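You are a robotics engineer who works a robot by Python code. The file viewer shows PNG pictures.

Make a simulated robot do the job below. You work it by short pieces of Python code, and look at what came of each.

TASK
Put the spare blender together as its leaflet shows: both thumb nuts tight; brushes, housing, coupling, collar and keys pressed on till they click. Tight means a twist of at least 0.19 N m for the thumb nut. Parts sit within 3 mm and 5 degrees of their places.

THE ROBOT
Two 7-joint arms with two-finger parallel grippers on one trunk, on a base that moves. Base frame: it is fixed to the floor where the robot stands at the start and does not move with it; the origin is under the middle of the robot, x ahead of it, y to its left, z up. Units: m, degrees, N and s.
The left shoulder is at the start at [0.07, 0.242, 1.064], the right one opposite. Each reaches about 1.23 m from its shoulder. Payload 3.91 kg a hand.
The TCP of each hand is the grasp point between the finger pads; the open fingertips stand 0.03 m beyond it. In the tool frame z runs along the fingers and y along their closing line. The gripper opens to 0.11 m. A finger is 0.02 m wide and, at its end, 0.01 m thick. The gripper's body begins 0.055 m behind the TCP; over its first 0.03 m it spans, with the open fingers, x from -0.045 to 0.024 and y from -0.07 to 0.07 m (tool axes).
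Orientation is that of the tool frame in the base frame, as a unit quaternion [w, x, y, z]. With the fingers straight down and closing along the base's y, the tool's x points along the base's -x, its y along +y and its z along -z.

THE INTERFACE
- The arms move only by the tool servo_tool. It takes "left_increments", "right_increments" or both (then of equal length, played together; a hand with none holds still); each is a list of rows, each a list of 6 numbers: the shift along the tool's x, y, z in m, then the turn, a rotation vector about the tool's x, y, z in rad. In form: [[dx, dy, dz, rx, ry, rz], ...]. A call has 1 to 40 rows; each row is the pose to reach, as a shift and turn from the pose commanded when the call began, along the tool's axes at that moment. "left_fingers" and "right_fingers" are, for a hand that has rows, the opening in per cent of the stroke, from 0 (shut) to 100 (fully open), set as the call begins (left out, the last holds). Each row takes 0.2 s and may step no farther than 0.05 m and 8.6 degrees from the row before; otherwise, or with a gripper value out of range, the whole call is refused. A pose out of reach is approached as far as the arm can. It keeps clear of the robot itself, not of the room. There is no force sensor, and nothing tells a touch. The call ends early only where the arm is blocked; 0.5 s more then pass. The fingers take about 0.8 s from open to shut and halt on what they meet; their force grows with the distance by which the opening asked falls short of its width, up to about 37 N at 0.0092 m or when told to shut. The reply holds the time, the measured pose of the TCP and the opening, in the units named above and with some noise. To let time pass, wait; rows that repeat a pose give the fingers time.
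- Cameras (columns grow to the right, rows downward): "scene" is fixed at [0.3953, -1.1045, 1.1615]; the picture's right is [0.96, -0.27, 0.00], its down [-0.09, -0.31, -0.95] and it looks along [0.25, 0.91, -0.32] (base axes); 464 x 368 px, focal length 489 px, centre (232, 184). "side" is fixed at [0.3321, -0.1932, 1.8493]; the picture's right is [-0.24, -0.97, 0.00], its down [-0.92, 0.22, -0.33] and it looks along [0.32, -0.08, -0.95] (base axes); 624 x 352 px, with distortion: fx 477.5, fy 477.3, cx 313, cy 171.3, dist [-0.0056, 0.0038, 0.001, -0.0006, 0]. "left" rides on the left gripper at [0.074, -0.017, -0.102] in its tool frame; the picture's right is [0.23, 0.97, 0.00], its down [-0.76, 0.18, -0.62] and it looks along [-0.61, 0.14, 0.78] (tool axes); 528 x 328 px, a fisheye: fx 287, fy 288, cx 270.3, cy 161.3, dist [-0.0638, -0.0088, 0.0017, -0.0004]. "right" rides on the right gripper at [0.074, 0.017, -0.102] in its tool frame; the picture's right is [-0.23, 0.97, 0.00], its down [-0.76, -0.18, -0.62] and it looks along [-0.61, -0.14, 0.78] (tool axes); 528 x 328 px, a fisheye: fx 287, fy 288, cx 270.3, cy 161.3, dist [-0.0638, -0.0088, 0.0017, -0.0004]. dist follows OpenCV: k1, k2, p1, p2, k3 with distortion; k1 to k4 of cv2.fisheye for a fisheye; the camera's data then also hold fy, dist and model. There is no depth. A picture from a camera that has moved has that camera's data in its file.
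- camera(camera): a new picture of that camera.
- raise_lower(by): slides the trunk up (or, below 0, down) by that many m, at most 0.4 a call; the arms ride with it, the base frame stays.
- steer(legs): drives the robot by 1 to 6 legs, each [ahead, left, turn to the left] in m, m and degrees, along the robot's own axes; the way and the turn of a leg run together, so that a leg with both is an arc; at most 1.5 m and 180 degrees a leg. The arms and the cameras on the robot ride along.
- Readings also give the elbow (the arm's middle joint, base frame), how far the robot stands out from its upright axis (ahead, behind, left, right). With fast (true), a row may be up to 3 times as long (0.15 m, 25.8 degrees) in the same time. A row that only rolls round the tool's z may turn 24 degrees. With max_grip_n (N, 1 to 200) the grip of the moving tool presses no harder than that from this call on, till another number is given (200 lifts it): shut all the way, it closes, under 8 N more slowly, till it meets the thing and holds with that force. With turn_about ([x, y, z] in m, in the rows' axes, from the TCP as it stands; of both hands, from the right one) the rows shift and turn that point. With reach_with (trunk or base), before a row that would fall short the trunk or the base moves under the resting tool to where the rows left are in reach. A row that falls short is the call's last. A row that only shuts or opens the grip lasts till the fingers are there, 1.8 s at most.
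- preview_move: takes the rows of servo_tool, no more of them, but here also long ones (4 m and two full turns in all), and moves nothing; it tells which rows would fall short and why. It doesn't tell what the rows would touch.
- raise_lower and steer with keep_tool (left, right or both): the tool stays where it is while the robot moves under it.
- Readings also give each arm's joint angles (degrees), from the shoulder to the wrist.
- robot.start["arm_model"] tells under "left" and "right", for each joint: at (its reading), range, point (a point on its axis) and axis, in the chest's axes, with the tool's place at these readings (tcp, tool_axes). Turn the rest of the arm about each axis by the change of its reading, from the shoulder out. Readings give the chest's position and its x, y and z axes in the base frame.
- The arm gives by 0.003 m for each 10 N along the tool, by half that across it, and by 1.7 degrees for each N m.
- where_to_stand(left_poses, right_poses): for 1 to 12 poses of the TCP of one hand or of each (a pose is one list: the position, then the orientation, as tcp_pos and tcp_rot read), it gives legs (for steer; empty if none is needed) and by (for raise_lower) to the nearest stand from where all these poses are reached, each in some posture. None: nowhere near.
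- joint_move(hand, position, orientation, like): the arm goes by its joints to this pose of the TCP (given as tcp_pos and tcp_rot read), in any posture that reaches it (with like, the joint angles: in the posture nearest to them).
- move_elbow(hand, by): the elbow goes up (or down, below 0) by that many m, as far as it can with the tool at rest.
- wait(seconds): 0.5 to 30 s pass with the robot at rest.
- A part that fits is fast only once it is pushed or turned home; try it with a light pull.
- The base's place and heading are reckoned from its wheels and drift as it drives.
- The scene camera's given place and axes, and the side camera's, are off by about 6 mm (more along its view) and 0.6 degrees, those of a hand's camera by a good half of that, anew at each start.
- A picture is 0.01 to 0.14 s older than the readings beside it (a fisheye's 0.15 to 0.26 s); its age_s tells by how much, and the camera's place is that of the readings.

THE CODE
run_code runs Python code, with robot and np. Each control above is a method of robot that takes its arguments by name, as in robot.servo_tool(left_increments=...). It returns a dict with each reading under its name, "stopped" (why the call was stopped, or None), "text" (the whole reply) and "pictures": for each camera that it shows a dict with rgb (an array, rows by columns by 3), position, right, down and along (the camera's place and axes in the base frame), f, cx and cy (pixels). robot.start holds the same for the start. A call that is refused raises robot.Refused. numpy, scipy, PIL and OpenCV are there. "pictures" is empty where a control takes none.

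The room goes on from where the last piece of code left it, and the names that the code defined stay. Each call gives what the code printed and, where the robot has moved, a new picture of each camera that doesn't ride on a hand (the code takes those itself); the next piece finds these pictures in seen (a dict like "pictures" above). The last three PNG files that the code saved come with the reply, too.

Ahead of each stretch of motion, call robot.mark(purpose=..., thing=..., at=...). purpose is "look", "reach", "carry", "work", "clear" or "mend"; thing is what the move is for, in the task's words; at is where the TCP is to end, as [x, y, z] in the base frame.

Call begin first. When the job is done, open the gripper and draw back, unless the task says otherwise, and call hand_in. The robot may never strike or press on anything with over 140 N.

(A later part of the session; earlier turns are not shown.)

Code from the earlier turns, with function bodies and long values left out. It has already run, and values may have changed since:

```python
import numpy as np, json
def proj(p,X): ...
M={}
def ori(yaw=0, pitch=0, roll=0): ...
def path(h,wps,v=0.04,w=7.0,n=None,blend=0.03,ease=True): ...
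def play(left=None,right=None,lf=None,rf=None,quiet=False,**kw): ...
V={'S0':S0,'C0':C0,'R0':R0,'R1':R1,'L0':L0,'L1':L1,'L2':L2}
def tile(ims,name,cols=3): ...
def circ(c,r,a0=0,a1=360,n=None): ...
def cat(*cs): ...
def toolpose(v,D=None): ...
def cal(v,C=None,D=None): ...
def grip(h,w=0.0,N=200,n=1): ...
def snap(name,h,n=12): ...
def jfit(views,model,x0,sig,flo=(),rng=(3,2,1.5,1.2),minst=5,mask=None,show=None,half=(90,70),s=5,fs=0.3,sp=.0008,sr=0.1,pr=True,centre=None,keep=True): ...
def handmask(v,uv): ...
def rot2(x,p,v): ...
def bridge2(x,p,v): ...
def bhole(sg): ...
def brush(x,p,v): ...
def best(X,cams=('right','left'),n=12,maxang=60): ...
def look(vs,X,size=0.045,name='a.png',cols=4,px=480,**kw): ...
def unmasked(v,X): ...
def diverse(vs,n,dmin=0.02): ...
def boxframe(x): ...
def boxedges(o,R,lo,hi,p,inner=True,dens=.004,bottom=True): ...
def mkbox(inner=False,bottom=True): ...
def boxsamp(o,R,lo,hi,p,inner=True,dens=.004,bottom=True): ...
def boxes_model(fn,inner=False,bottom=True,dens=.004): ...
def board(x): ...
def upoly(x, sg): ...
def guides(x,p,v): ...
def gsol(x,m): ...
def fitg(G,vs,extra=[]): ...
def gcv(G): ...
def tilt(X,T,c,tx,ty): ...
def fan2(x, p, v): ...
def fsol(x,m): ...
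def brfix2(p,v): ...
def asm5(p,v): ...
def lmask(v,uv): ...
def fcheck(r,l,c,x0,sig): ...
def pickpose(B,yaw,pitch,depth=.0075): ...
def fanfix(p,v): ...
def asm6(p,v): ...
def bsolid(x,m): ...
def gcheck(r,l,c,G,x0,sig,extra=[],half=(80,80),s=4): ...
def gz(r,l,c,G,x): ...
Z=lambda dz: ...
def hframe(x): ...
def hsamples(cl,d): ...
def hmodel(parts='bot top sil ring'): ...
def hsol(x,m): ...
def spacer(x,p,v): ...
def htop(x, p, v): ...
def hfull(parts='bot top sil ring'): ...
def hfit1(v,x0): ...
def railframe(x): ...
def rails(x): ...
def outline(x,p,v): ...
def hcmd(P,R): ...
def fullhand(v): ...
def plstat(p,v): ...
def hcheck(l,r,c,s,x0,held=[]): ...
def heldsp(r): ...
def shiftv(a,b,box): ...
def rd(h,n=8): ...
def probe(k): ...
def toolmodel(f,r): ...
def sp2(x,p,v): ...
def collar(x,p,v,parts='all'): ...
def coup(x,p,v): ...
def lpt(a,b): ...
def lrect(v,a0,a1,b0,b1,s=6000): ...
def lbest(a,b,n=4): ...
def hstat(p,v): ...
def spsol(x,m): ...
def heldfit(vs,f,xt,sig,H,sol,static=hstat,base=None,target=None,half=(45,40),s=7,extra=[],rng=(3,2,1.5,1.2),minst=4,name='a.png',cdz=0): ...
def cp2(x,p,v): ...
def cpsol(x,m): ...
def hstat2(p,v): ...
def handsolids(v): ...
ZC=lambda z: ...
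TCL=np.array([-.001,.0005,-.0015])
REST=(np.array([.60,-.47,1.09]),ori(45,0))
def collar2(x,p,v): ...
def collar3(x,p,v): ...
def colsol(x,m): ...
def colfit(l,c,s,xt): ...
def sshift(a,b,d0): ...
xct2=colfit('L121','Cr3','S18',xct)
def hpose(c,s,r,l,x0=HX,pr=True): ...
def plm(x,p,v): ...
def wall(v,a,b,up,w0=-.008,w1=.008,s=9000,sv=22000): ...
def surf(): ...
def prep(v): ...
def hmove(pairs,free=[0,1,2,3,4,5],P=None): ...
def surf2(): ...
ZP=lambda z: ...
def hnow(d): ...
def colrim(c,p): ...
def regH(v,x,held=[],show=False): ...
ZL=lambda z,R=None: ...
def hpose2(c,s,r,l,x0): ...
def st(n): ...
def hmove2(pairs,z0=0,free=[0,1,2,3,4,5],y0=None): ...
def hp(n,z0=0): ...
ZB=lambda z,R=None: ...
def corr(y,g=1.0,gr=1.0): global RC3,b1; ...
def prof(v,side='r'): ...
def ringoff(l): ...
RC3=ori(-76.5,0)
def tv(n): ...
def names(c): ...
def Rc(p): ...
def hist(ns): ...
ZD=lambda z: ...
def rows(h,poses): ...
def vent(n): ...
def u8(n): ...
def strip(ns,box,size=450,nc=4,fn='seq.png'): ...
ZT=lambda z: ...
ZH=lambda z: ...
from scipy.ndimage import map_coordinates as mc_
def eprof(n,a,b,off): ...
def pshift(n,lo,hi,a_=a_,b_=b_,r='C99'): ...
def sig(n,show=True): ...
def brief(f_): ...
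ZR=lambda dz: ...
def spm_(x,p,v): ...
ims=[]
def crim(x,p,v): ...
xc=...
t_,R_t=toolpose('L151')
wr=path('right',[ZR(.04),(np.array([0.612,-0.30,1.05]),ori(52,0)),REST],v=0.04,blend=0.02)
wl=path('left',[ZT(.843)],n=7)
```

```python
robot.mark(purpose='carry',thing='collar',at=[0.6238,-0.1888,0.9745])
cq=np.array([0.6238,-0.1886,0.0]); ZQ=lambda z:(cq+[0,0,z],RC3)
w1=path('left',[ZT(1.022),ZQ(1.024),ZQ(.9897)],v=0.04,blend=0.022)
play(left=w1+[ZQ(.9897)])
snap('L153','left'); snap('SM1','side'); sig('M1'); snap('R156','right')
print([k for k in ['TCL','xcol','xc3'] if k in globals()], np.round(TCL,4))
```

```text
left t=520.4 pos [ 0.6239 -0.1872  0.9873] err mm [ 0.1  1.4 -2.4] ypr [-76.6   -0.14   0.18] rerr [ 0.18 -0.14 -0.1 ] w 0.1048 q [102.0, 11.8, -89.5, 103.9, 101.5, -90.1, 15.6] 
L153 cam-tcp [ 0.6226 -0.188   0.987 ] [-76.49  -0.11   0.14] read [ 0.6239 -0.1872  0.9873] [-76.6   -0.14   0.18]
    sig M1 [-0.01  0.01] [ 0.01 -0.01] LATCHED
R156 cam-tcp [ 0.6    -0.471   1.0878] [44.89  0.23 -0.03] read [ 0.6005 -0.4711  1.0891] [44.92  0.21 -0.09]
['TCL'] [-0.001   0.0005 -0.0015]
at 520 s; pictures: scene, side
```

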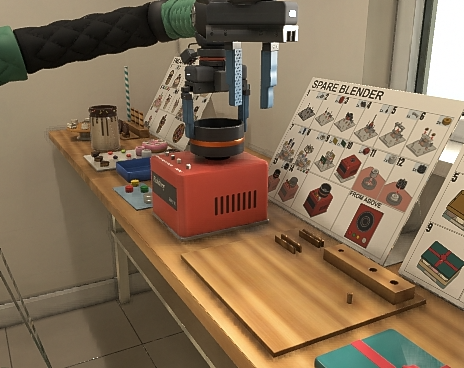

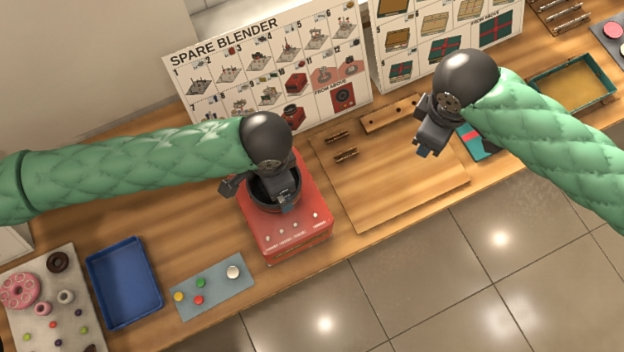

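```python
for k,v_ in list(globals().items()):
    if isinstance(v_,(np.ndarray,list)) and np.shape(np.array(v_,dtype=object))==(10,):
        try: print(k,np.round(np.array(v_,float),4))
        except Exception: pass
brief(collar2)
```

```text
Traceback (most recent call last):
  File "code296", line 2, in <module>
    if isinstance(v_,(np.ndarray,list)) and np.shape(np.array(v_,dtype=object))==(10,):
                                                     ~~~~~~~~^^^^^^^^^^^^^^^^^
ValueError: could not broadcast input array from shape (3,3) into shape (3,)
at 520 s; pictures: none, as the robot has not moved
```

```python
for k,v_ in list(globals().items()):
    try:
        a_=np.array(v_,float)
        if a_.shape==(10,): print(k,np.round(a_,4))
    except Exception: pass
brief(collar2)
```

```text
ST [ 0.6387 -0.459   0.8225  0.0873  0.0441  0.0095  0.0036  0.029   0.0217  0.0341]
STS [ 0.6231 -0.1892  0.8433  0.2201  0.0441  0.0095  0.0036  0.029   0.0217  0.0341]
xct [-0.0009 -0.0005  0.0065  0.0532  0.0478  0.0537  0.0267  0.0035  0.0009 -0.0013]
xct2 [ 0.0002  0.0001  0.0067  0.0532  0.0478  0.0537  0.0267  0.0035  0.0018 -0.0014]
== collar2 ('x', 'p', 'v') None

1: 
2: np array x None 3 [:] call1 =>c, x 3 8 [:] =>ro, ri =>H, rh =>fl 
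3: p 'position' [] c - =>d np degrees np arctan2 d 1 [] d 0 [] call2 call1 =>az 
4: cat circ c 0.0004 EZ * - ro 0.0003 - az 70 + az 290 + 36 call5 circ c 0.0004 EZ * - ri 0.0003 + az 75 - az 75 + 24 call5 circ c, H EZ * - rh, az 105 + az 255 + 16 call5 circ c, H fl - EZ * - rh, az 75 - az 75 + 16 call5 call4 RET
at 520 s; pictures: none, as the robot has not moved
```

```python
x0_=xct2.copy(); x0_[:3]=[-0.001,0,0.0072]
xk=colfit('L153','M1','SM1',x0_)
```

```text
fit [-0.00086, -0.00015, 0.00678, 0.05315, 0.04778, 0.0537, 0.02668, 0.0035, 0.00286, -0.00468] sd [0.18, 0.21, 0.26, 0.24, 3.27, 3.15] [('L153', 57, 0.17), ('M1', 249, 0.2), ('SM1', 144, 0.23)]
   L153 tcp [ 0.6231 -0.1876  0.9859] [-76.55  -0.14   0.16] sd [0.26 0.26 0.32] -cam [ 0.5  0.4 -1.1] -read [-0.8 -0.4 -1.4] -cmd [-0.7  1.  -3.8]
top [ 0.6232 -0.1884  0.9791] axis [-0.34  0.05] bottom - ring base mm [ 0.36  0.58 13.72]
at 520 s; pictures: a.png
```

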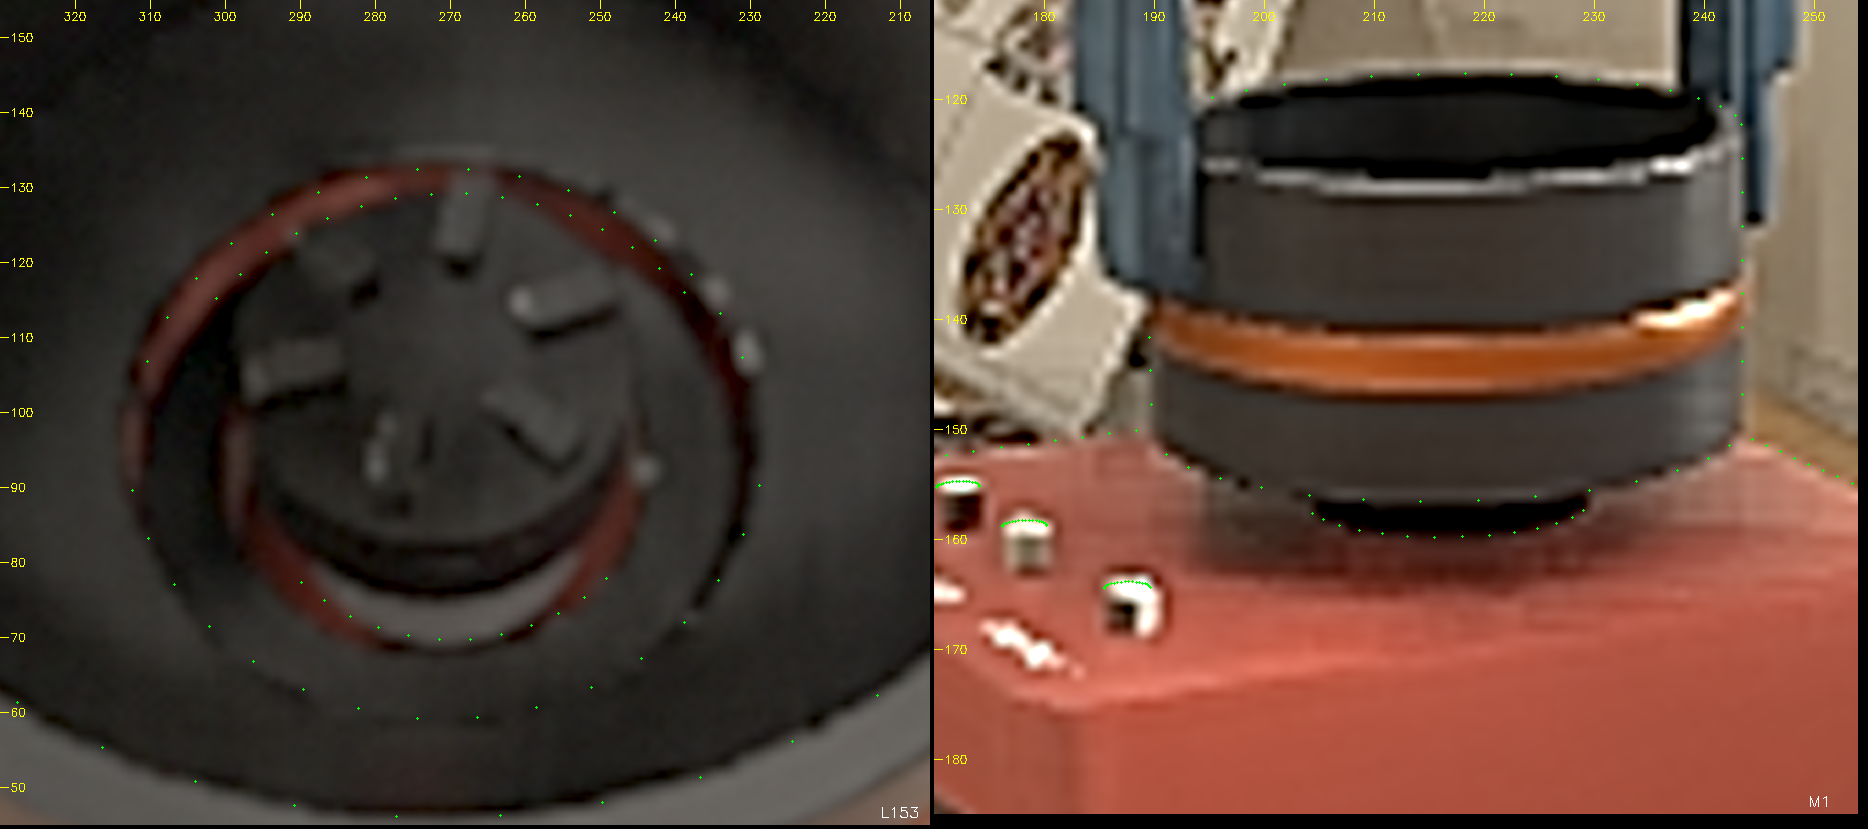

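```python
cq=np.array([0.6237,-0.1889,0.0])
play(left=path('left',[ZQ(.9775)],n=5)+[ZQ(.9775)],max_grip_n=3)
snap('L154','left'); snap('SM2','side'); sig('M2')
xk=colfit('L154','M2','SM2',xk)
```

```text
left t=521.7 pos [ 0.6231 -0.1897  0.9758] err mm [-0.6 -0.8 -1.7] ypr [-76.51  -0.37   0.29] rerr [ 0.43 -0.19 -0.01] w 0.1049 q [101.3, 11.6, -90.0, 104.0, 100.8, -89.7, 15.8] 
L154 cam-tcp [ 0.6219 -0.1879  0.9752] [-76.52  -0.29   0.21] read [ 0.6231 -0.1897  0.9758] [-76.51  -0.37   0.29]
    sig M2 [-0.01  0.02] [ 0.01 -0.01] LATCHED
fit [-0.00023, 0.00014, 0.00694, 0.05315, 0.04778, 0.05393, 0.02668, 0.0035, 0.00225, -0.00225] sd [0.23, 0.19, 0.19, 0.25, 3.86, 3.77] [('L154', 39, 0.15), ('M2', 239, 0.22), ('SM2', 142, 0.16)]
   L154 tcp [ 0.6228 -0.1884  0.9742] [-76.52  -0.36   0.25] sd [0.32 0.32 0.31] -cam [ 0.8 -0.5 -1. ] -read [-0.3  1.3 -1.6] -cmd [-0.9  0.5 -3.3]
top [ 0.623  -0.1886  0.9673] axis [-0.32 -0.31] bottom - ring base mm [0.14 0.77 1.65]
at 522 s; pictures: scene, side, a.png
```

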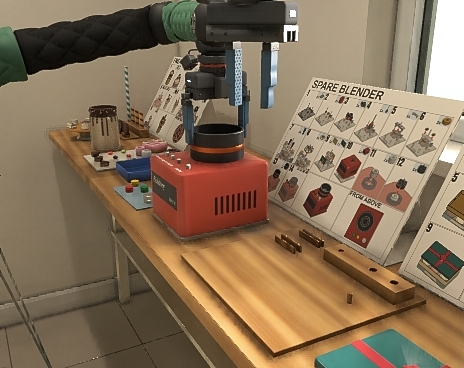

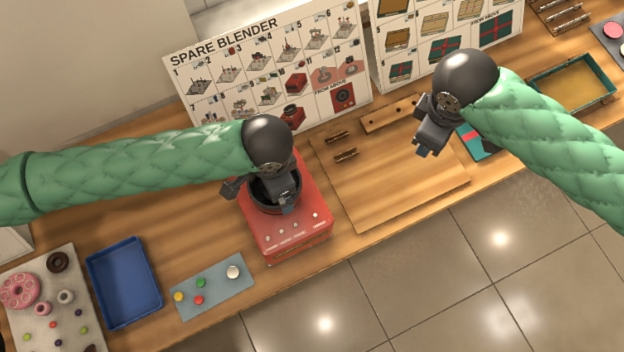

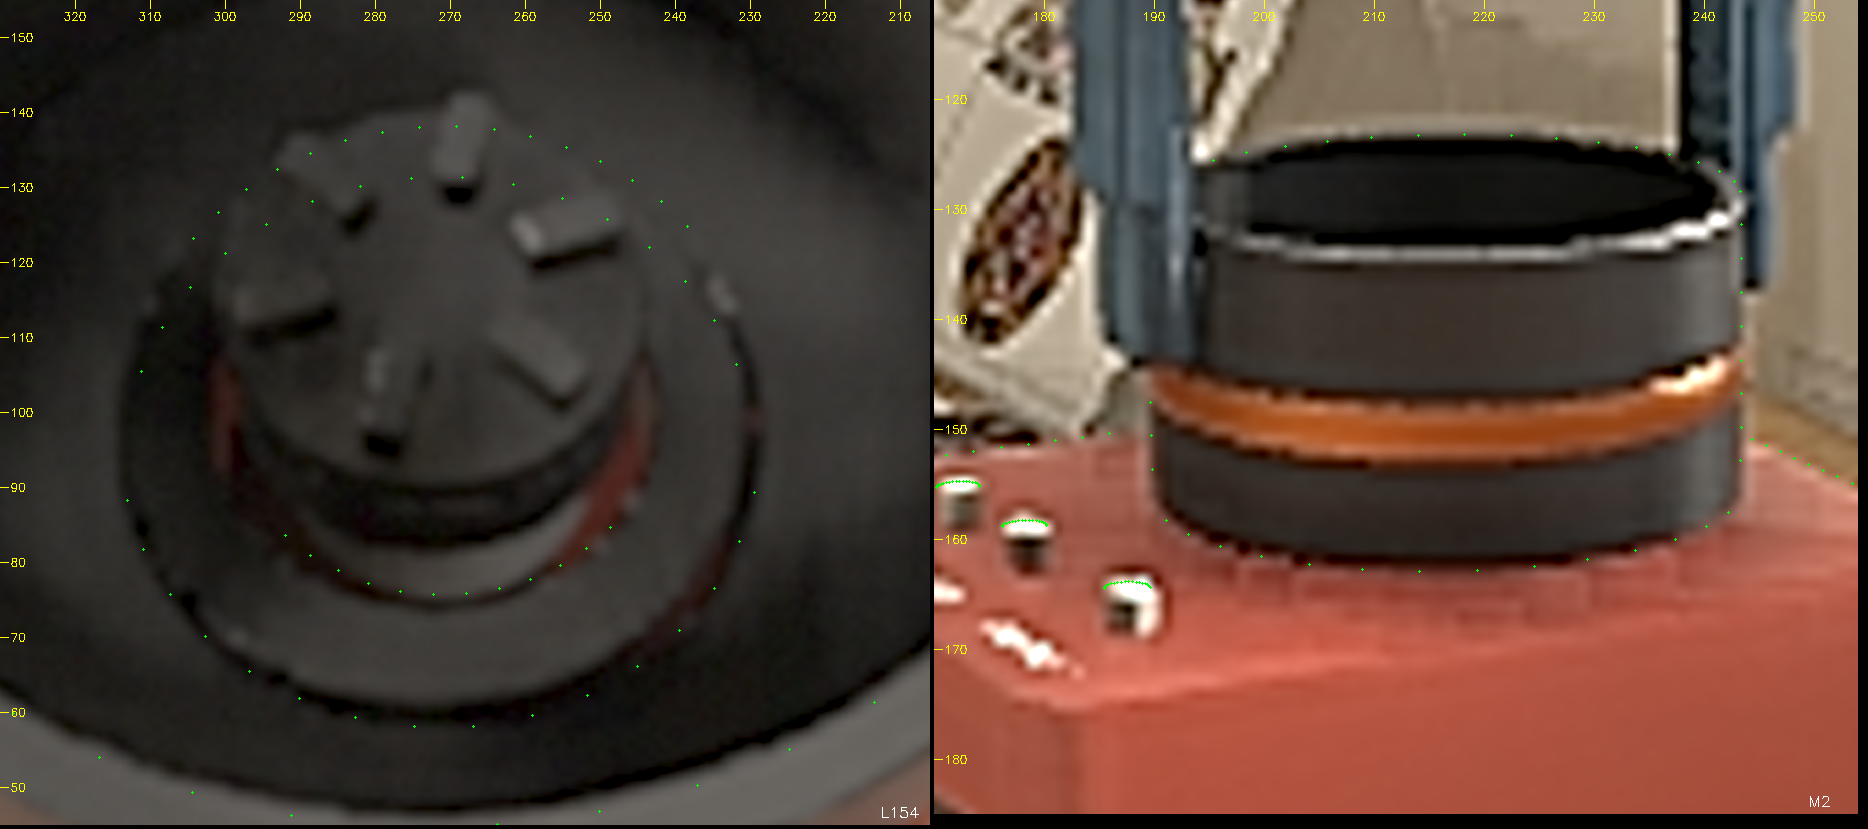

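```python
_=colfit('L121','Cr3','S18',xct2)
strip(['L121','L154'],(215,45,325,150),size=880,nc=2,fn='b.png')
for n in ['M2']:
    for bx in [(200,143,236,166),(232,136,248,160),(186,146,200,162)]:
        try: print(n,np.round(shiftv('Cr3',n,bx),2))
        except Exception as e: print('x')
```

```text
fit [0.00021, 0.00015, 0.00663, 0.05315, 0.04778, 0.05378, 0.02668, 0.0035, 0.00224, -0.00184] sd [0.28, 0.26, 0.33, 0.26, 4.05, 3.88] [('L121', 23, 0.11), ('Cr3', 243, 0.21), ('S18', 143, 0.22)]
   L121 tcp [ 0.6232 -0.1893  0.972 ] [-76.95  -0.01  -0.22] sd [0.33 0.28 0.37] -cam [-0.4  0.5 -1. ] -read [-0.6 -1.  -0.6] -cmd [-0.2 -0.3  8.3]
top [ 0.6233 -0.1891  0.9654] axis [0.07 0.11] bottom - ring base mm [ 0.07 -0.12 -0.12]
M2 [-0.47 -0.56]
M2 [-0.01 -0.94]
M2 [-0.02 -0.73]
at 522 s; pictures: a.png, b.png
```

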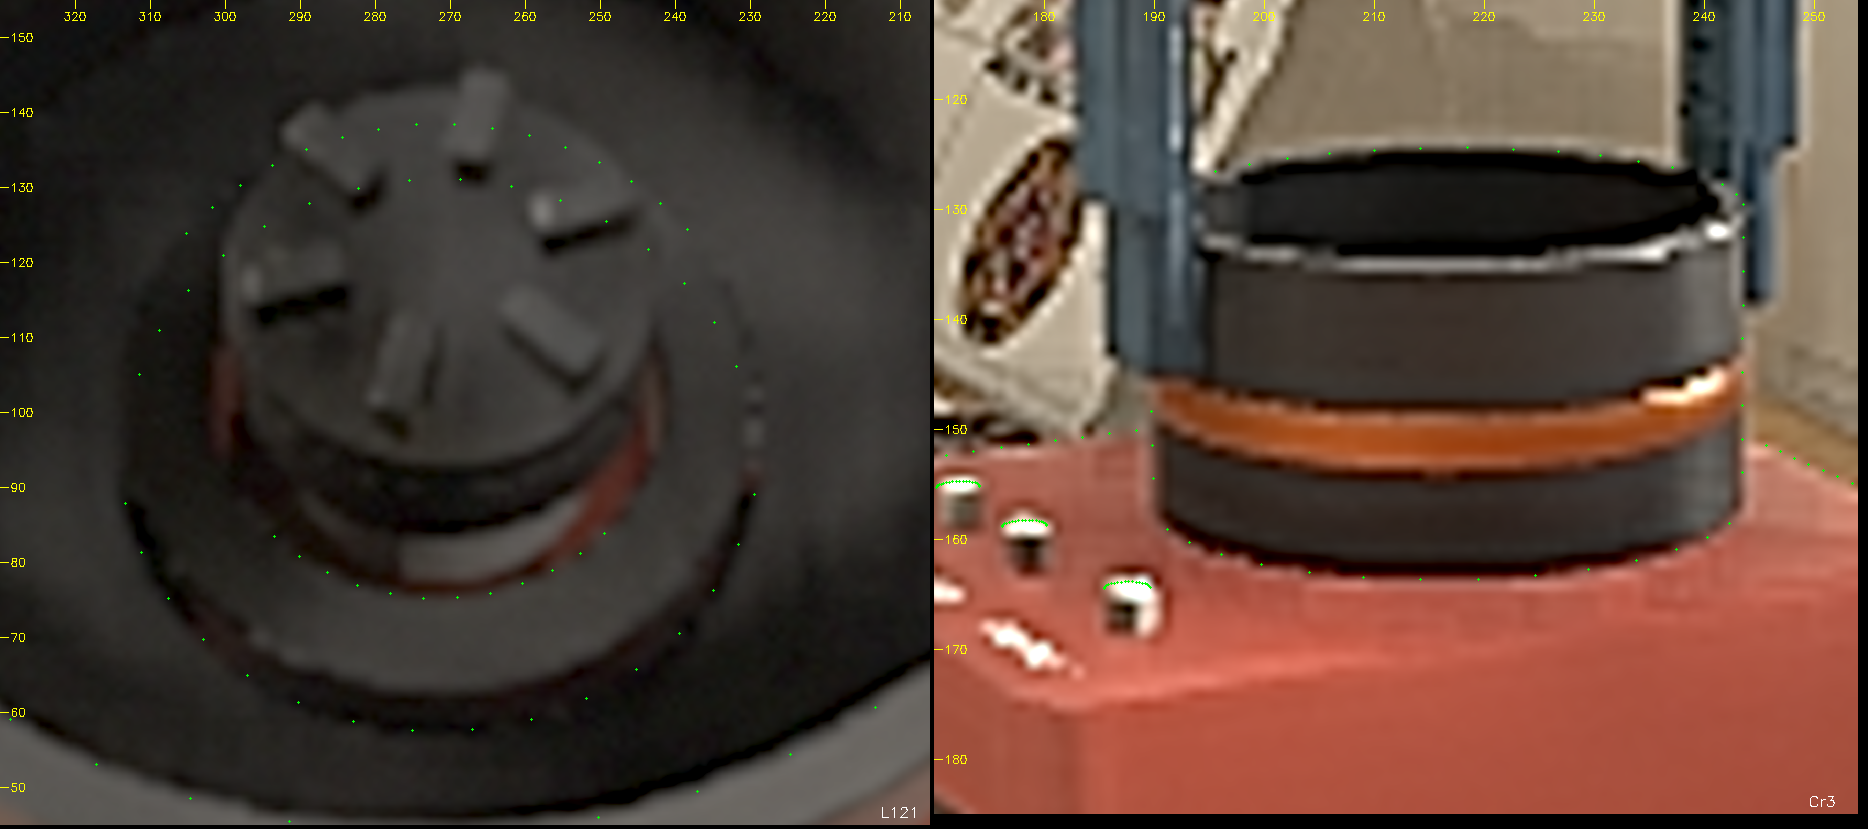

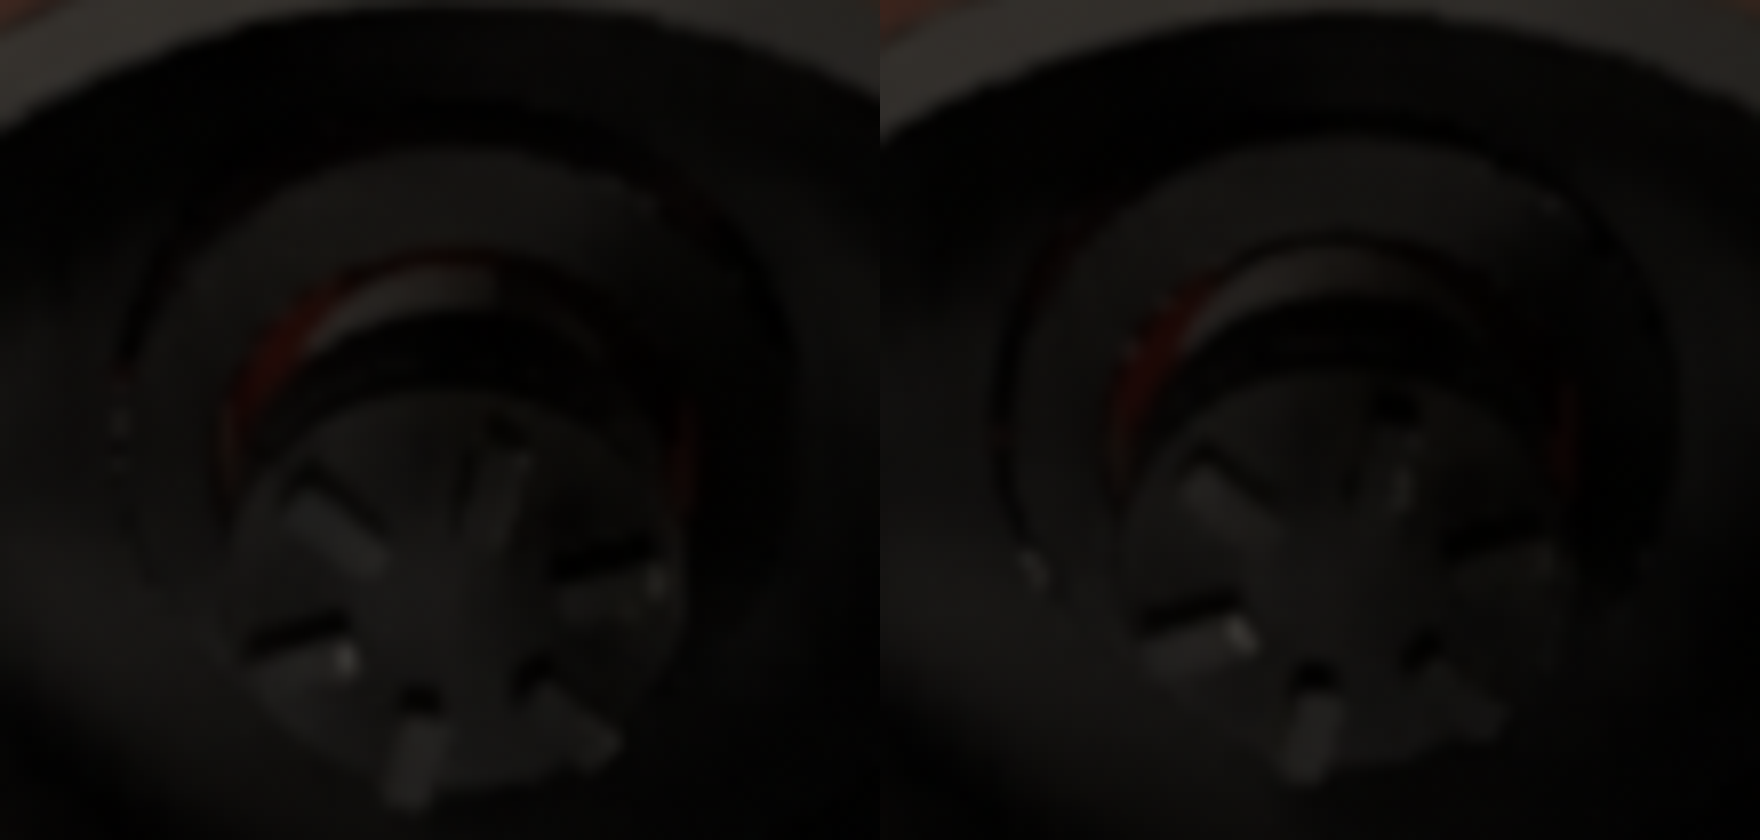

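```python
def radprof(n,c,r0,angs,span=0.006,k=61):
    p_=cal(n); im=V[n]['rgb'].astype(float); rr=r0+np.linspace(-span,span,k)
    out=[]
    for a in np.radians(angs):
        Pp=np.array(c)+rr[:,None]*np.array([np.cos(a),np.sin(a),0]); uv=proj(p_,Pp)
        out.append(np.stack([mc_(im[...,j],[uv[:,1],uv[:,0]],order=3) for j in range(3)],1))
    return rr,np.mean(out,0)
def radshift(n,ref,c,r0,angs,span=0.005):
    rr,a=radprof(ref,c,r0,angs,span); _,b=radprof(n,c,r0,angs,span)
    fa=(a[:,0]-a[:,1]); fb=(b[:,0]-b[:,1])
    g=np.gradient(fa,rr); A_=np.c_[-g,fa,np.ones_like(fa)]
    s_=np.linalg.lstsq(A_,fb,rcond=None)[0]; return s_[0]/s_[1]*1e3
for n in ['SM2','S19','S23','S25','Sz19','SC_c']:
    print(n,[round(radshift(n,'S18',[0.6231,-0.1891,0.9653],0.053,np.arange(a-15,a+16,3)),2) for a in (-90,-110,-130)],[round(radshift(n,'S18',[0.6231,-0.1891,0.9653],0.053,np.arange(a-15,a+16,3)),2) for a in (110,130)])
strip(['S18','SM2'],(225,145,325,235),size=900,nc=2,fn='b.png')
```

```text
SM2 [np.float64(1.22), np.float64(0.97), np.float64(0.85)] [np.float64(-1.07), np.float64(-1.47)]
S19 [np.float64(0.61), np.float64(0.75), np.float64(0.84)] [np.float64(-0.78), np.float64(-0.61)]
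S23 [np.float64(-0.1), np.float64(0.09), np.float64(0.18)] [np.float64(0.01), np.float64(0.06)]
S25 [np.float64(-0.17), np.float64(-0.23), np.float64(-0.26)] [np.float64(0.12), np.float64(0.27)]
Sz19 [np.float64(0.19), np.float64(0.05), np.float64(0.15)] [np.float64(-0.17), np.float64(0.07)]
SC_c [np.float64(0.18), np.float64(0.07), np.float64(0.2)] [np.float64(-0.08), np.float64(0.14)]
at 522 s; pictures: b.png
```

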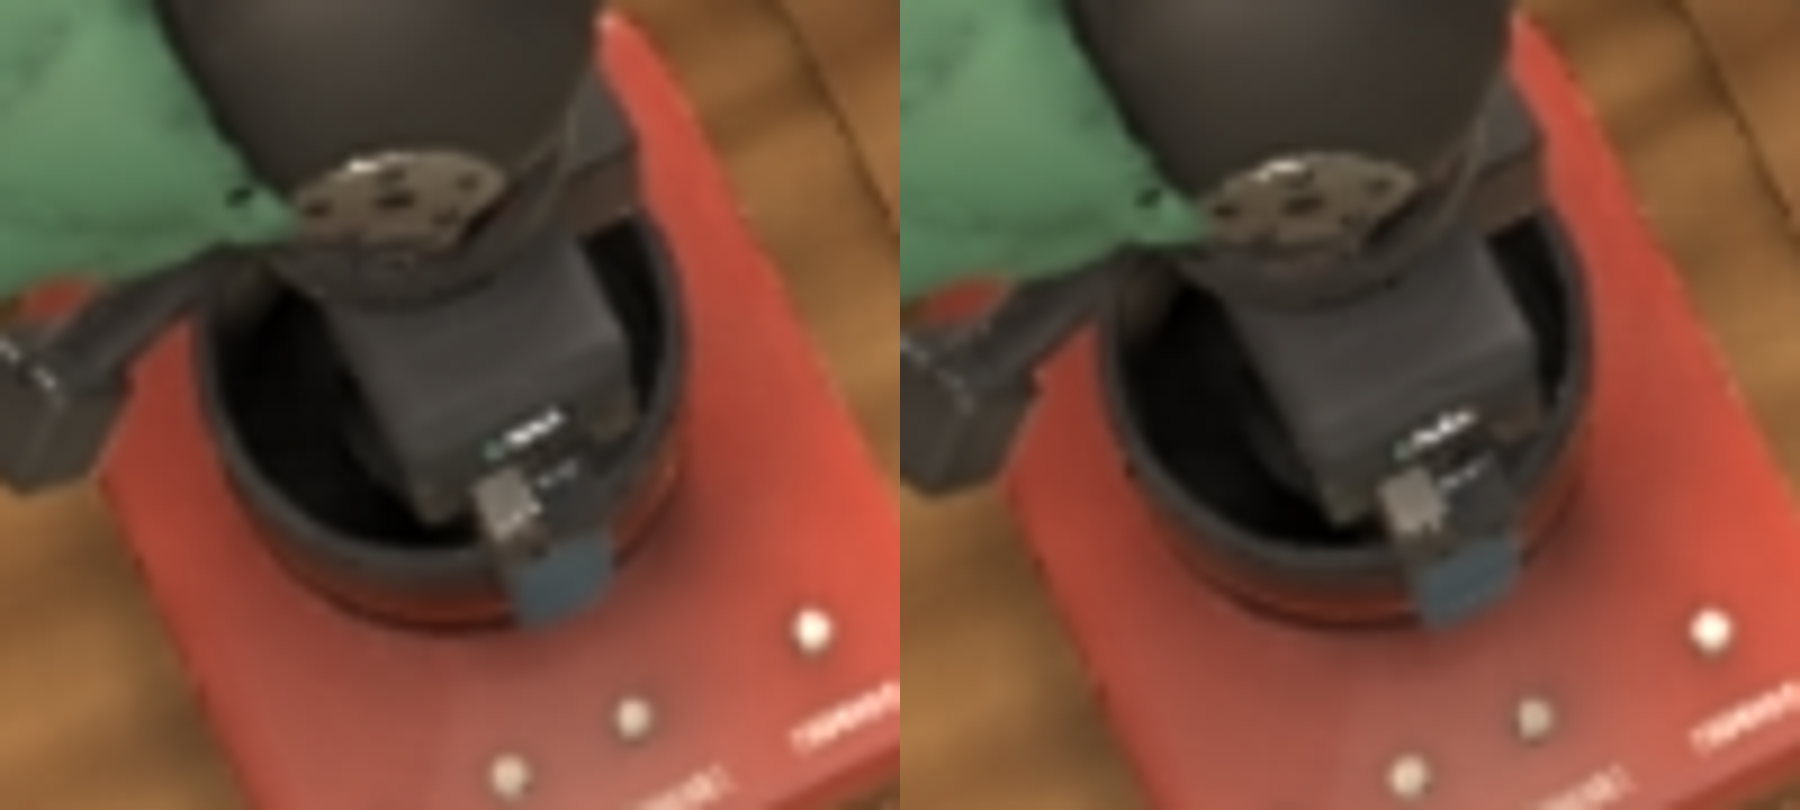

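```python
def colpos(c,s,rc='Cr3',rs='S18'):
    C_=[0.6231,-0.1891,0.9653]
    m1_=np.mean([radshift(s,rs,C_,0.053,np.arange(a-12,a+13,3)) for a in (-90,-108)]); m2_=np.mean([radshift(s,rs,C_,0.053,np.arange(a-10,a+11,2)) for a in (112,)])
    dy=(-m1_+m2_)/2
    sx=[];sy=[]
    for bx in [(234,138,249,160),(186,147,200,162)]:
        try: q=shiftv(rc,c,bx); sx.append(q[0]); sy.append(q[1])
        except Exception: pass
    band=shiftv(rc,c,(208,146,238,157))[1]
    dx=(np.mean(sx)/0.51+0.27*dy)/0.96
    dz=-(band/0.54+0.31*dy+0.09*dx)/0.95
    print('    collar dx %.2f dy %.2f (%.2f %.2f) dz %.2f'%(dx,dy,-m1_,m2_,dz),np.round(sx,2))
    return np.array([dx,dy,dz])
colpos('M2','SM2'); colpos('Cz19','Sz19'); colpos('CC_c','SC_c')
cq=np.array([0.6237,-0.1881,0.0])
play(left=path('left',[ZQ(.9765)],n=2)+[ZQ(.9765)])
snap('L155','left'); snap('SM3','side'); sig('M3'); colpos('M3','SM3')
strip(['L121','L155'],(215,45,325,150),size=880,nc=2,fn='b.png')
```

```text
collar dx -0.44 dy -1.09 (-1.10 -1.08) dz 1.95 [-0.02 -0.11]
    collar dx -1.85 dy -0.11 (-0.12 -0.10) dz 0.32 [-0.57 -1.21]
    collar dx -1.89 dy -0.10 (-0.12 -0.08) dz 0.31 [-0.43 -1.39]
left t=522.4 pos [ 0.6218 -0.1876  0.9749] err mm [-1.9  0.5 -1.6] ypr [-76.51   0.07  -0.09] rerr [-0.09  0.07 -0.01] w 0.1049 q [101.1, 11.9, -89.9, 104.2, 100.7, -89.4, 15.8] 
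L155 cam-tcp [ 0.6216 -0.1881  0.9735] [-76.71   0.04  -0.13] read [ 0.6218 -0.1876  0.9749] [-76.51   0.07  -0.09]
    sig M3 [-0.01  0.03] [0.02 0.  ] LATCHED
    collar dx -0.75 dy -0.41 (-0.47 -0.35) dz 0.74 [-0.39 -0.23]
at 522 s; pictures: scene, side, b.png
```

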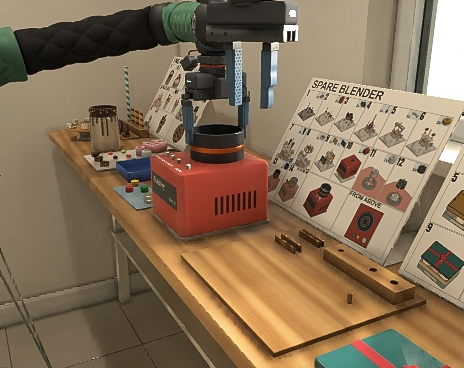

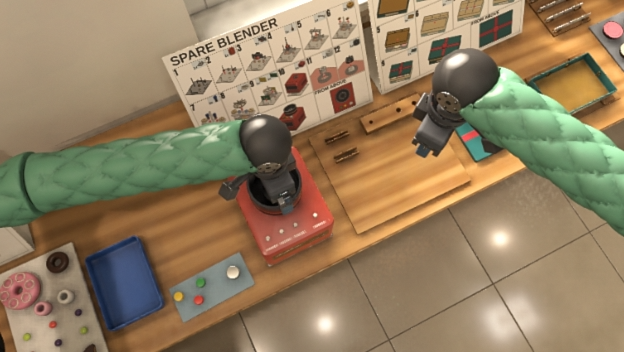

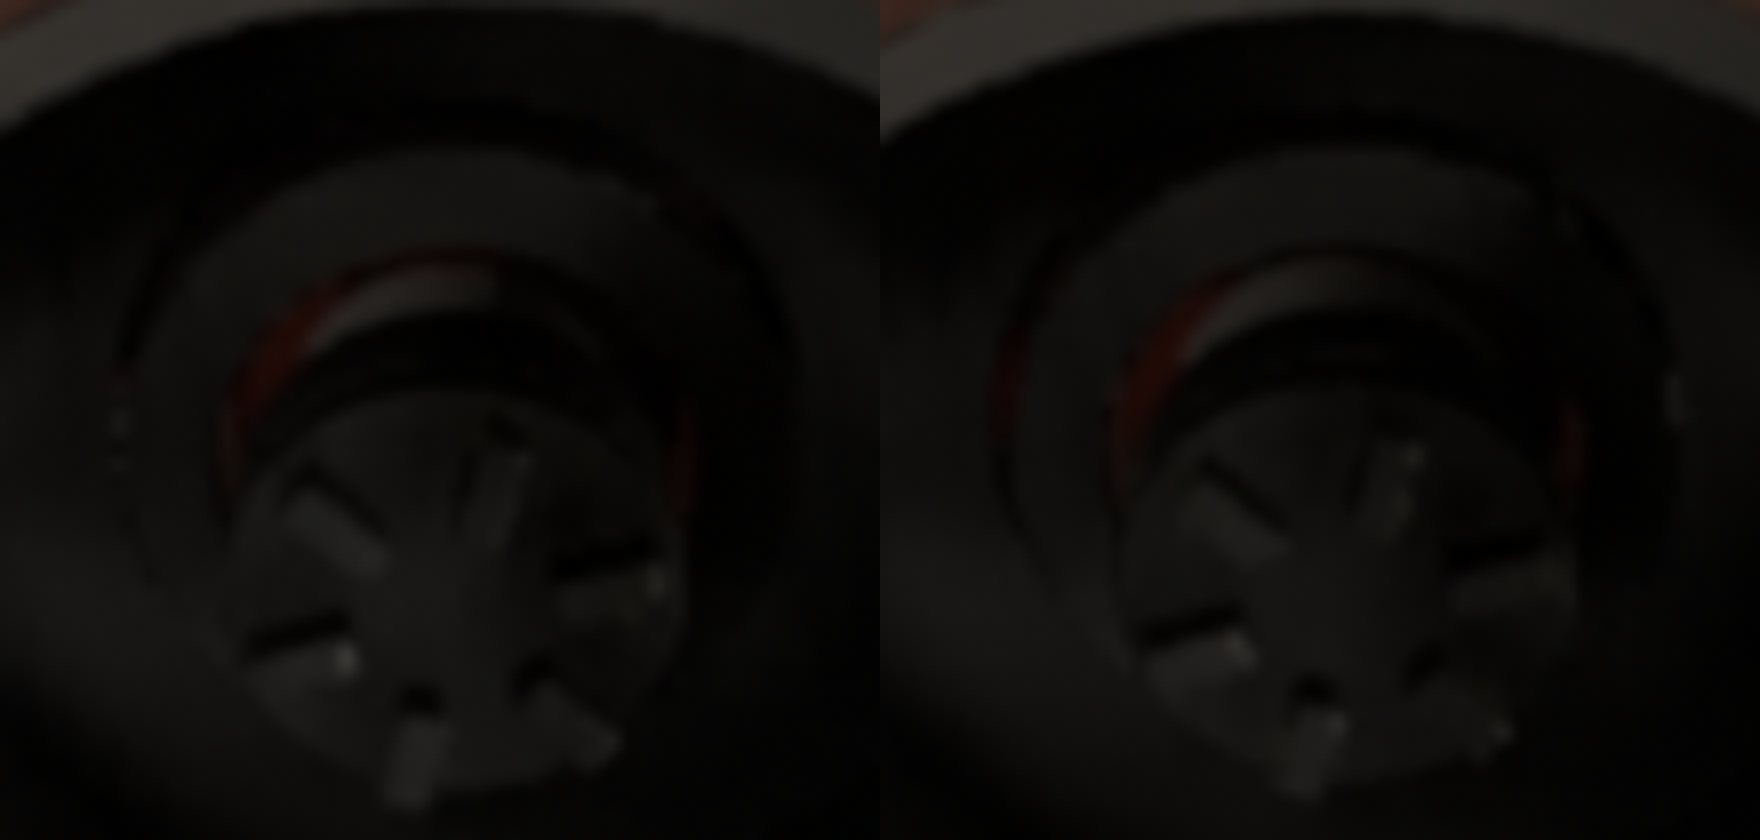

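```python
cq=np.array([0.6243,-0.1878,0.0])
play(left=[ZQ(.9765)]*2)
snap('L156','left'); snap('SM4','side'); sig('M4'); colpos('M4','SM4')
strip(['L121','L156'],(215,45,325,150),size=880,nc=2,fn='b.png')
```

```text
left t=523.0 pos [ 0.6222 -0.1873  0.975 ] err mm [-2.1  0.5 -1.5] ypr [-76.51   0.07  -0.09] rerr [-0.09  0.07 -0.01] w 0.1049 q [101.1, 11.9, -89.9, 104.2, 100.7, -89.4, 15.7] 
L156 cam-tcp [ 0.622  -0.1879  0.9736] [-76.7    0.02  -0.16] read [ 0.6222 -0.1873  0.975 ] [-76.51   0.07  -0.09]
    sig M4 [-0.01  0.03] [ 0.02 -0.  ] LATCHED
    collar dx -0.53 dy -0.10 (-0.20 -0.00) dz 0.71 [-0.28 -0.21]
at 523 s; pictures: scene, side, b.png
```

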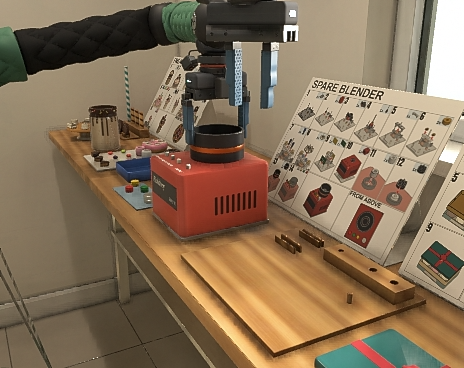

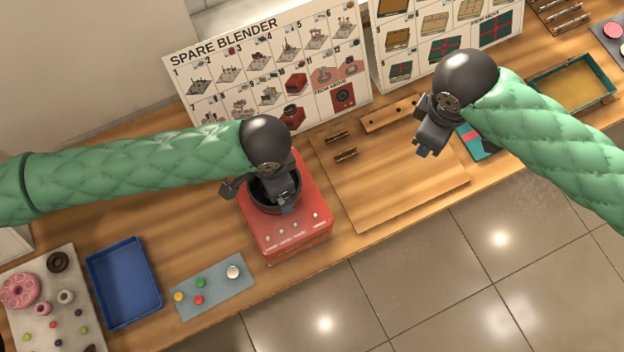

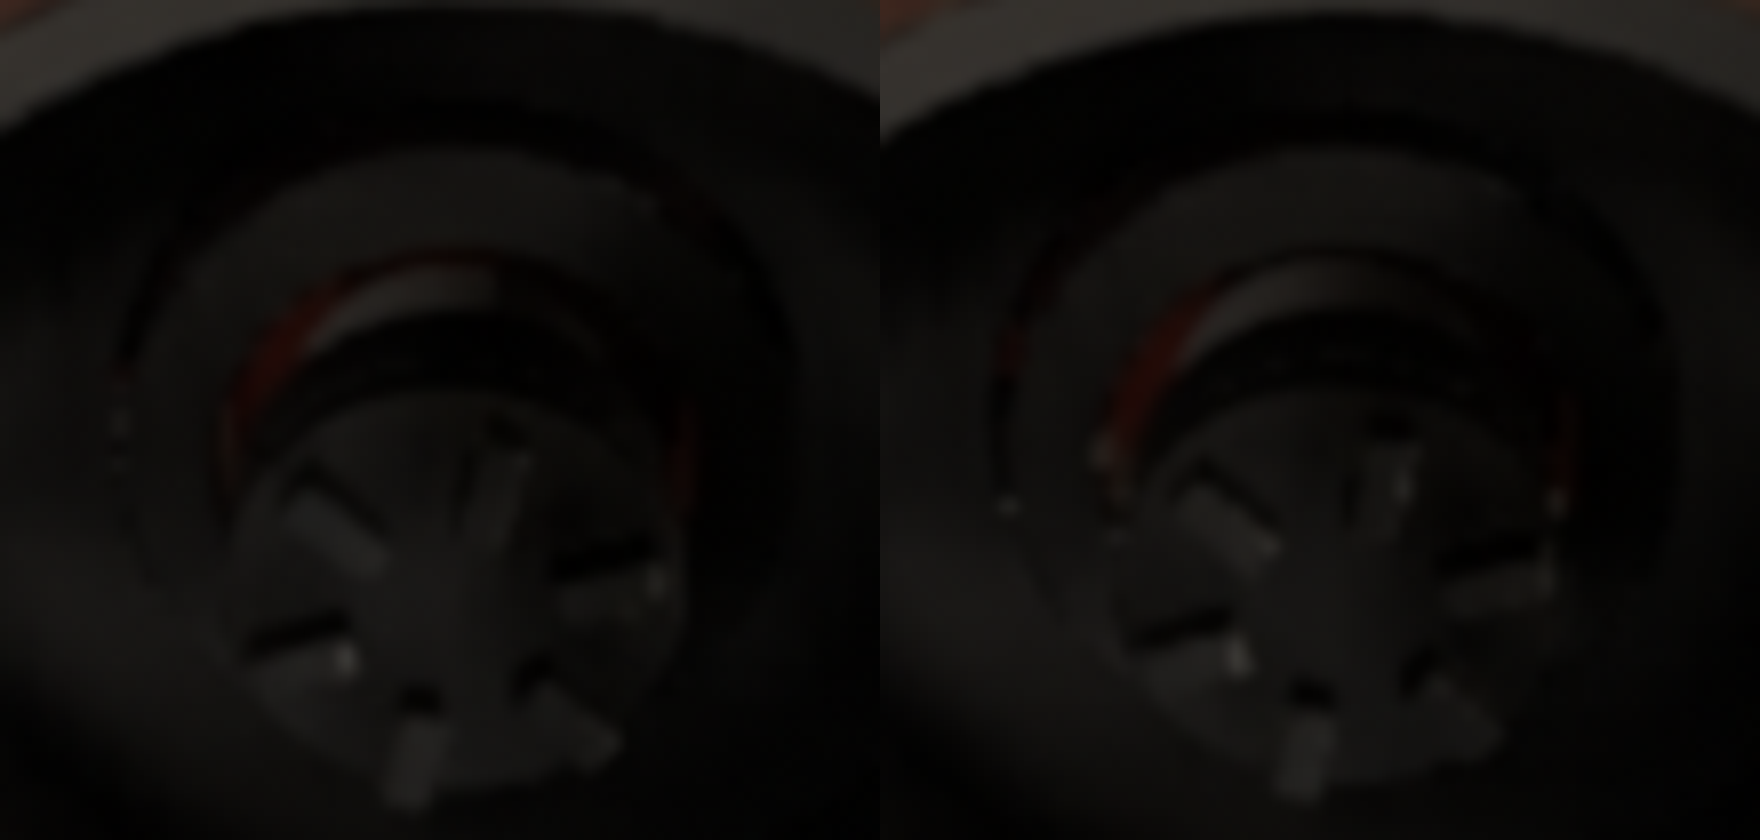

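```python
robot.mark(purpose='work',thing='collar',at=[0.6243,-0.1882,0.997])
play(left=[ZQ(.9765)]+path('left',[ZQ(1.006)],n=3),lf=0.11,max_grip_n=200)
snap('L157','left'); snap('SM5','side'); sig('M5'); colpos('M5','SM5',)
play(left=[ZQ(1.006),ZQ(1.0035),ZQ(1.001)],lf=0.092)
snap('L158','left'); snap('SM6','side'); sig('M6'); colpos('M6','SM6')
strip(['L157','L158'],(100,0,440,230),size=900,nc=2,fn='b.png')
```

```text
left t=524.5 pos [ 0.6235 -0.1872  1.0058] err mm [-0.8  0.6 -0.2] ypr [-76.51   0.07  -0.09] rerr [-0.09  0.07 -0.01] w 0.1099 q [102.8, 11.9, -88.7, 103.5, 102.8, -90.6, 15.3] 
L157 cam-tcp [ 0.6217 -0.1879  1.0044] [-76.52   0.11  -0.14] read [ 0.6235 -0.1872  1.0058] [-76.51   0.07  -0.09]
    sig M5 [-0.01  0.02] [ 0.02 -0.01] LATCHED
    collar dx 0.02 dy 0.05 (0.13 -0.03) dz 1.07 [-0.22  0.23]
left t=525.9 pos [ 0.6241 -0.187   0.9988] err mm [-0.2  0.8 -2.2] ypr [-76.51  -0.11  -0.23] rerr [ 0.05  0.25 -0.01] w 0.0921 q [102.5, 11.9, -89.0, 103.6, 102.4, -90.4, 15.3] 
L158 cam-tcp [ 0.6224 -0.1884  0.9979] [-76.57  -0.05  -0.17] read [ 0.6241 -0.187   0.9988] [-76.51  -0.11  -0.23]
    sig M6 [-0.03  0.01] [ 0.02 -0.01] LATCHED
    collar dx -0.01 dy 0.04 (0.13 -0.05) dz 1.10 [-0.21  0.19]
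at 526 s; pictures: scene, side, b.png
```

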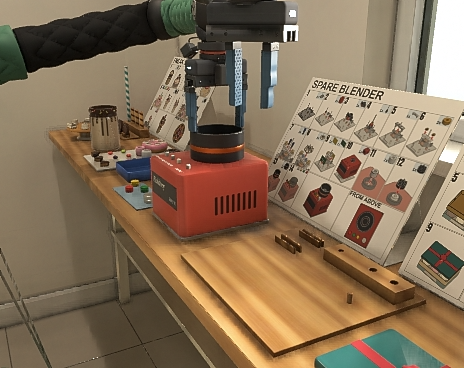

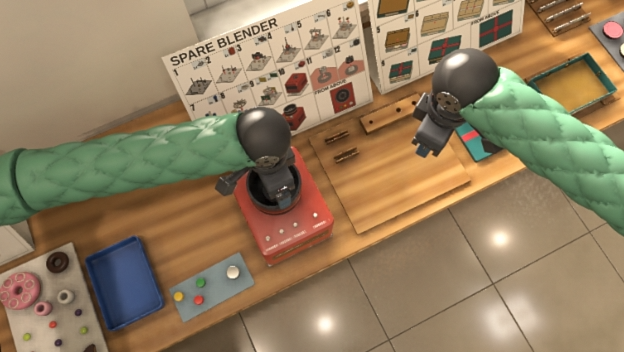

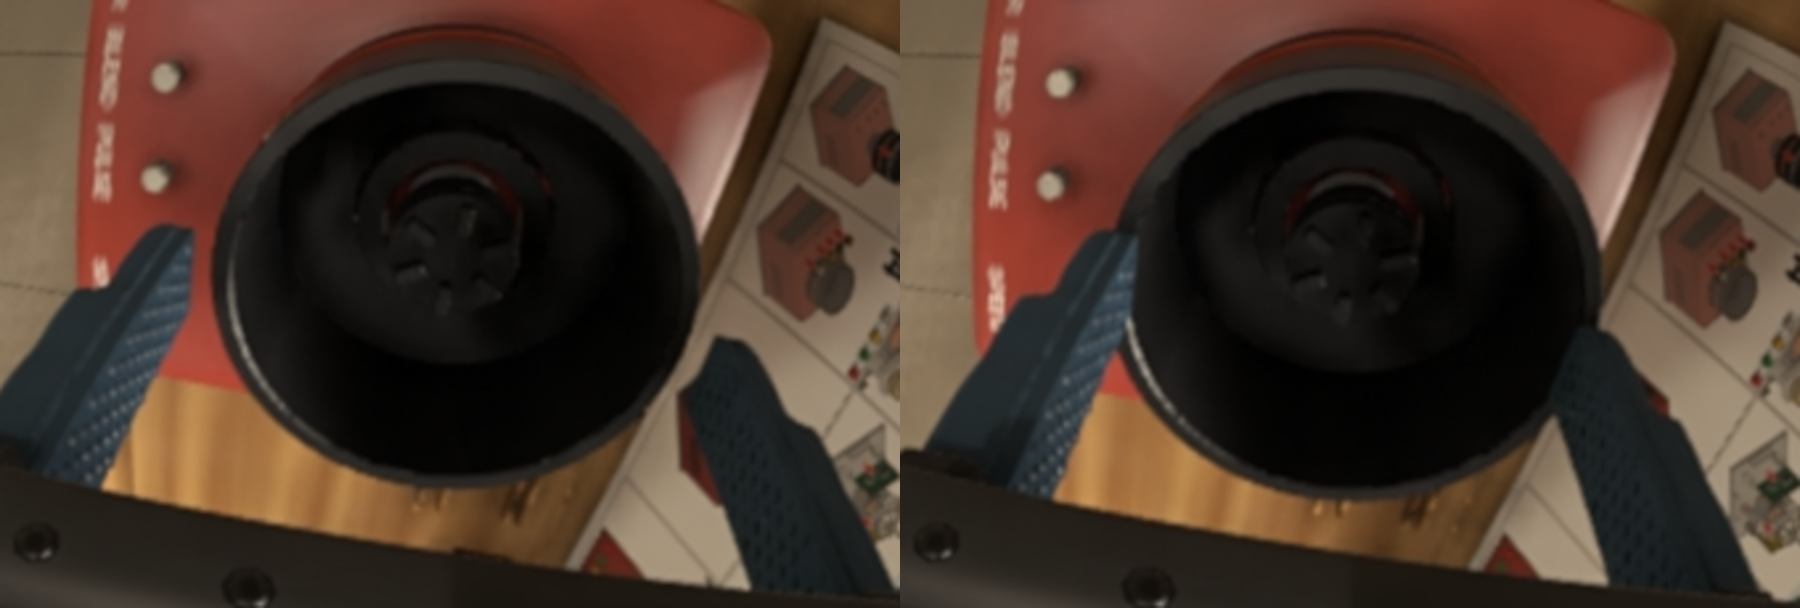

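```python
play(left=path('left',[ZQ(.9935)],n=4,ease=False))
snap('L159','left'); snap('SM7','side'); sig('M7'); colpos('M7','SM7')
for bx in [(234,138,249,160),(186,147,200,162),(208,146,238,157)]: print(np.round(shiftv('Ct1','M7',bx),2),np.round(shiftv('M6','M7',bx),2))
```

```text
left t=526.9 pos [ 0.6245 -0.1877  0.998 ] err mm [0.2 0.1 4.5] ypr [-76.6  -0.    0. ] rerr [ 0.   0.  -0.1] w 0.092 q [102.3, 11.9, -89.0, 103.5, 102.1, -90.3, 15.3] 
L159 cam-tcp [ 0.6229 -0.1877  0.9957] [-76.53  -0.03   0.02] read [ 0.6245 -0.1877  0.998 ] [-76.6  -0.    0. ]
    sig M7 [-0.01  0.02] [ 0.02 -0.02] LATCHED
    collar dx 0.06 dy 0.07 (-0.02 0.15) dz 0.03 [-0.01  0.05]
[ 0.12 -0.  ] [-0.25  0.57]
[0.49 0.06] [-0.11  0.02]
[ 0.32 -0.11] [-0.73  0.6 ]
at 527 s; pictures: scene, side
```

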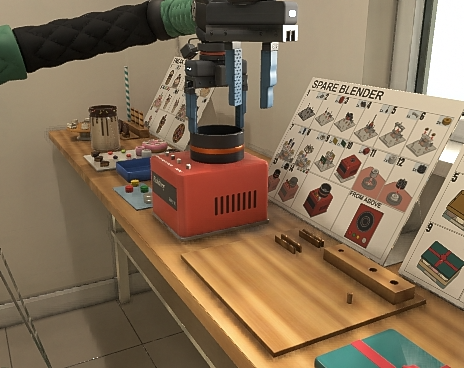

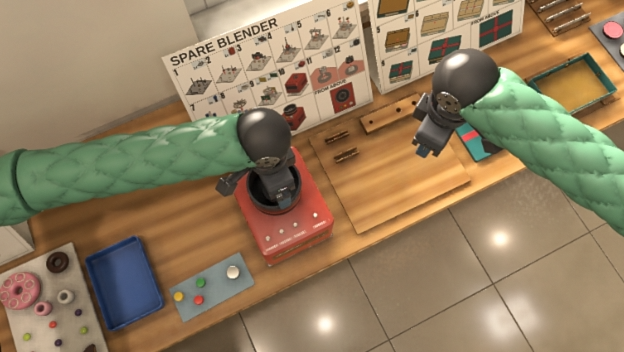

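```python
brief(best); brief(look); brief(diverse); brief(unmasked)
for k in ['kY','kG','kR','kW']: print(k,M[k])
```

```text
== best ('X', 'cams', 'n', 'maxang') (('right', 'left'), 12, 60)

1: 
2: lis0 =>o 
3: V =>v 
4: V v [] 'cam' [] cams 
5: cal v call1 =>p, X p 'position' [] - =>d 
6: d, p 'along' [] @ 0.02 
7: proj p, X call2 =>uv, p 'rgb' [] shape None 2 [:] =>H, W 
8: 25 uv 0 [] W 25 - 15 uv 1 [] H 15 - 
9: o append round float np linalg norm d call1 call1 3 call2 v tup2 call1 
3: 
10: sorted o call1 None n [:] RET 
== look ('vs', 'X', 'size', 'name', 'cols', 'px') (0.045, 'a.png', 4, 480)

12: 
13: lis0 =>ims 
14: vs =>v 
15: cal v call1 =>p np linalg norm X, p 'position' [] - call1 =>d, size d / p 'f' [] * =>hf 
16: ims append zoom v proj p, X call2 hf, px 2 / hf / tup4 map0 kw items call0 k f map0 =>k, f k callable f call1 f p call1 f =>f =>k call1 call1 
14: 
17: tile ims, name cols call3 
None: 
16: =>f =>k 
== diverse ('vs', 'n', 'dmin') (0.02,)

8: 
9: lis0 =>o 
10: vs =>v 
11: all dmin v tup2 <fn> o call0 call1 o append v call1 
10: 
12: o None n [:] RET 

    11: .0 =>u np linalg norm cal v call1 'position' [] cal u call1 'position' [] - call1 dmin 
    None: call3 
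== unmasked ('v', 'X') None

4: 
5: bool handmask v proj cal v call1 np atleast_2d X call1 call2 call2 0 [] call1 RET 
None: 
6: Exception =>e None =>e 
None: None =>e 
6: 
None: 
kY [0.4763 0.0616 0.7963]
kG [0.4941 0.0114 0.7959]
kR [0.4591 0.0213 0.7961]
kW [ 0.4988 -0.0609  0.8005]
at 527 s; pictures: none, as the robot has not moved
```

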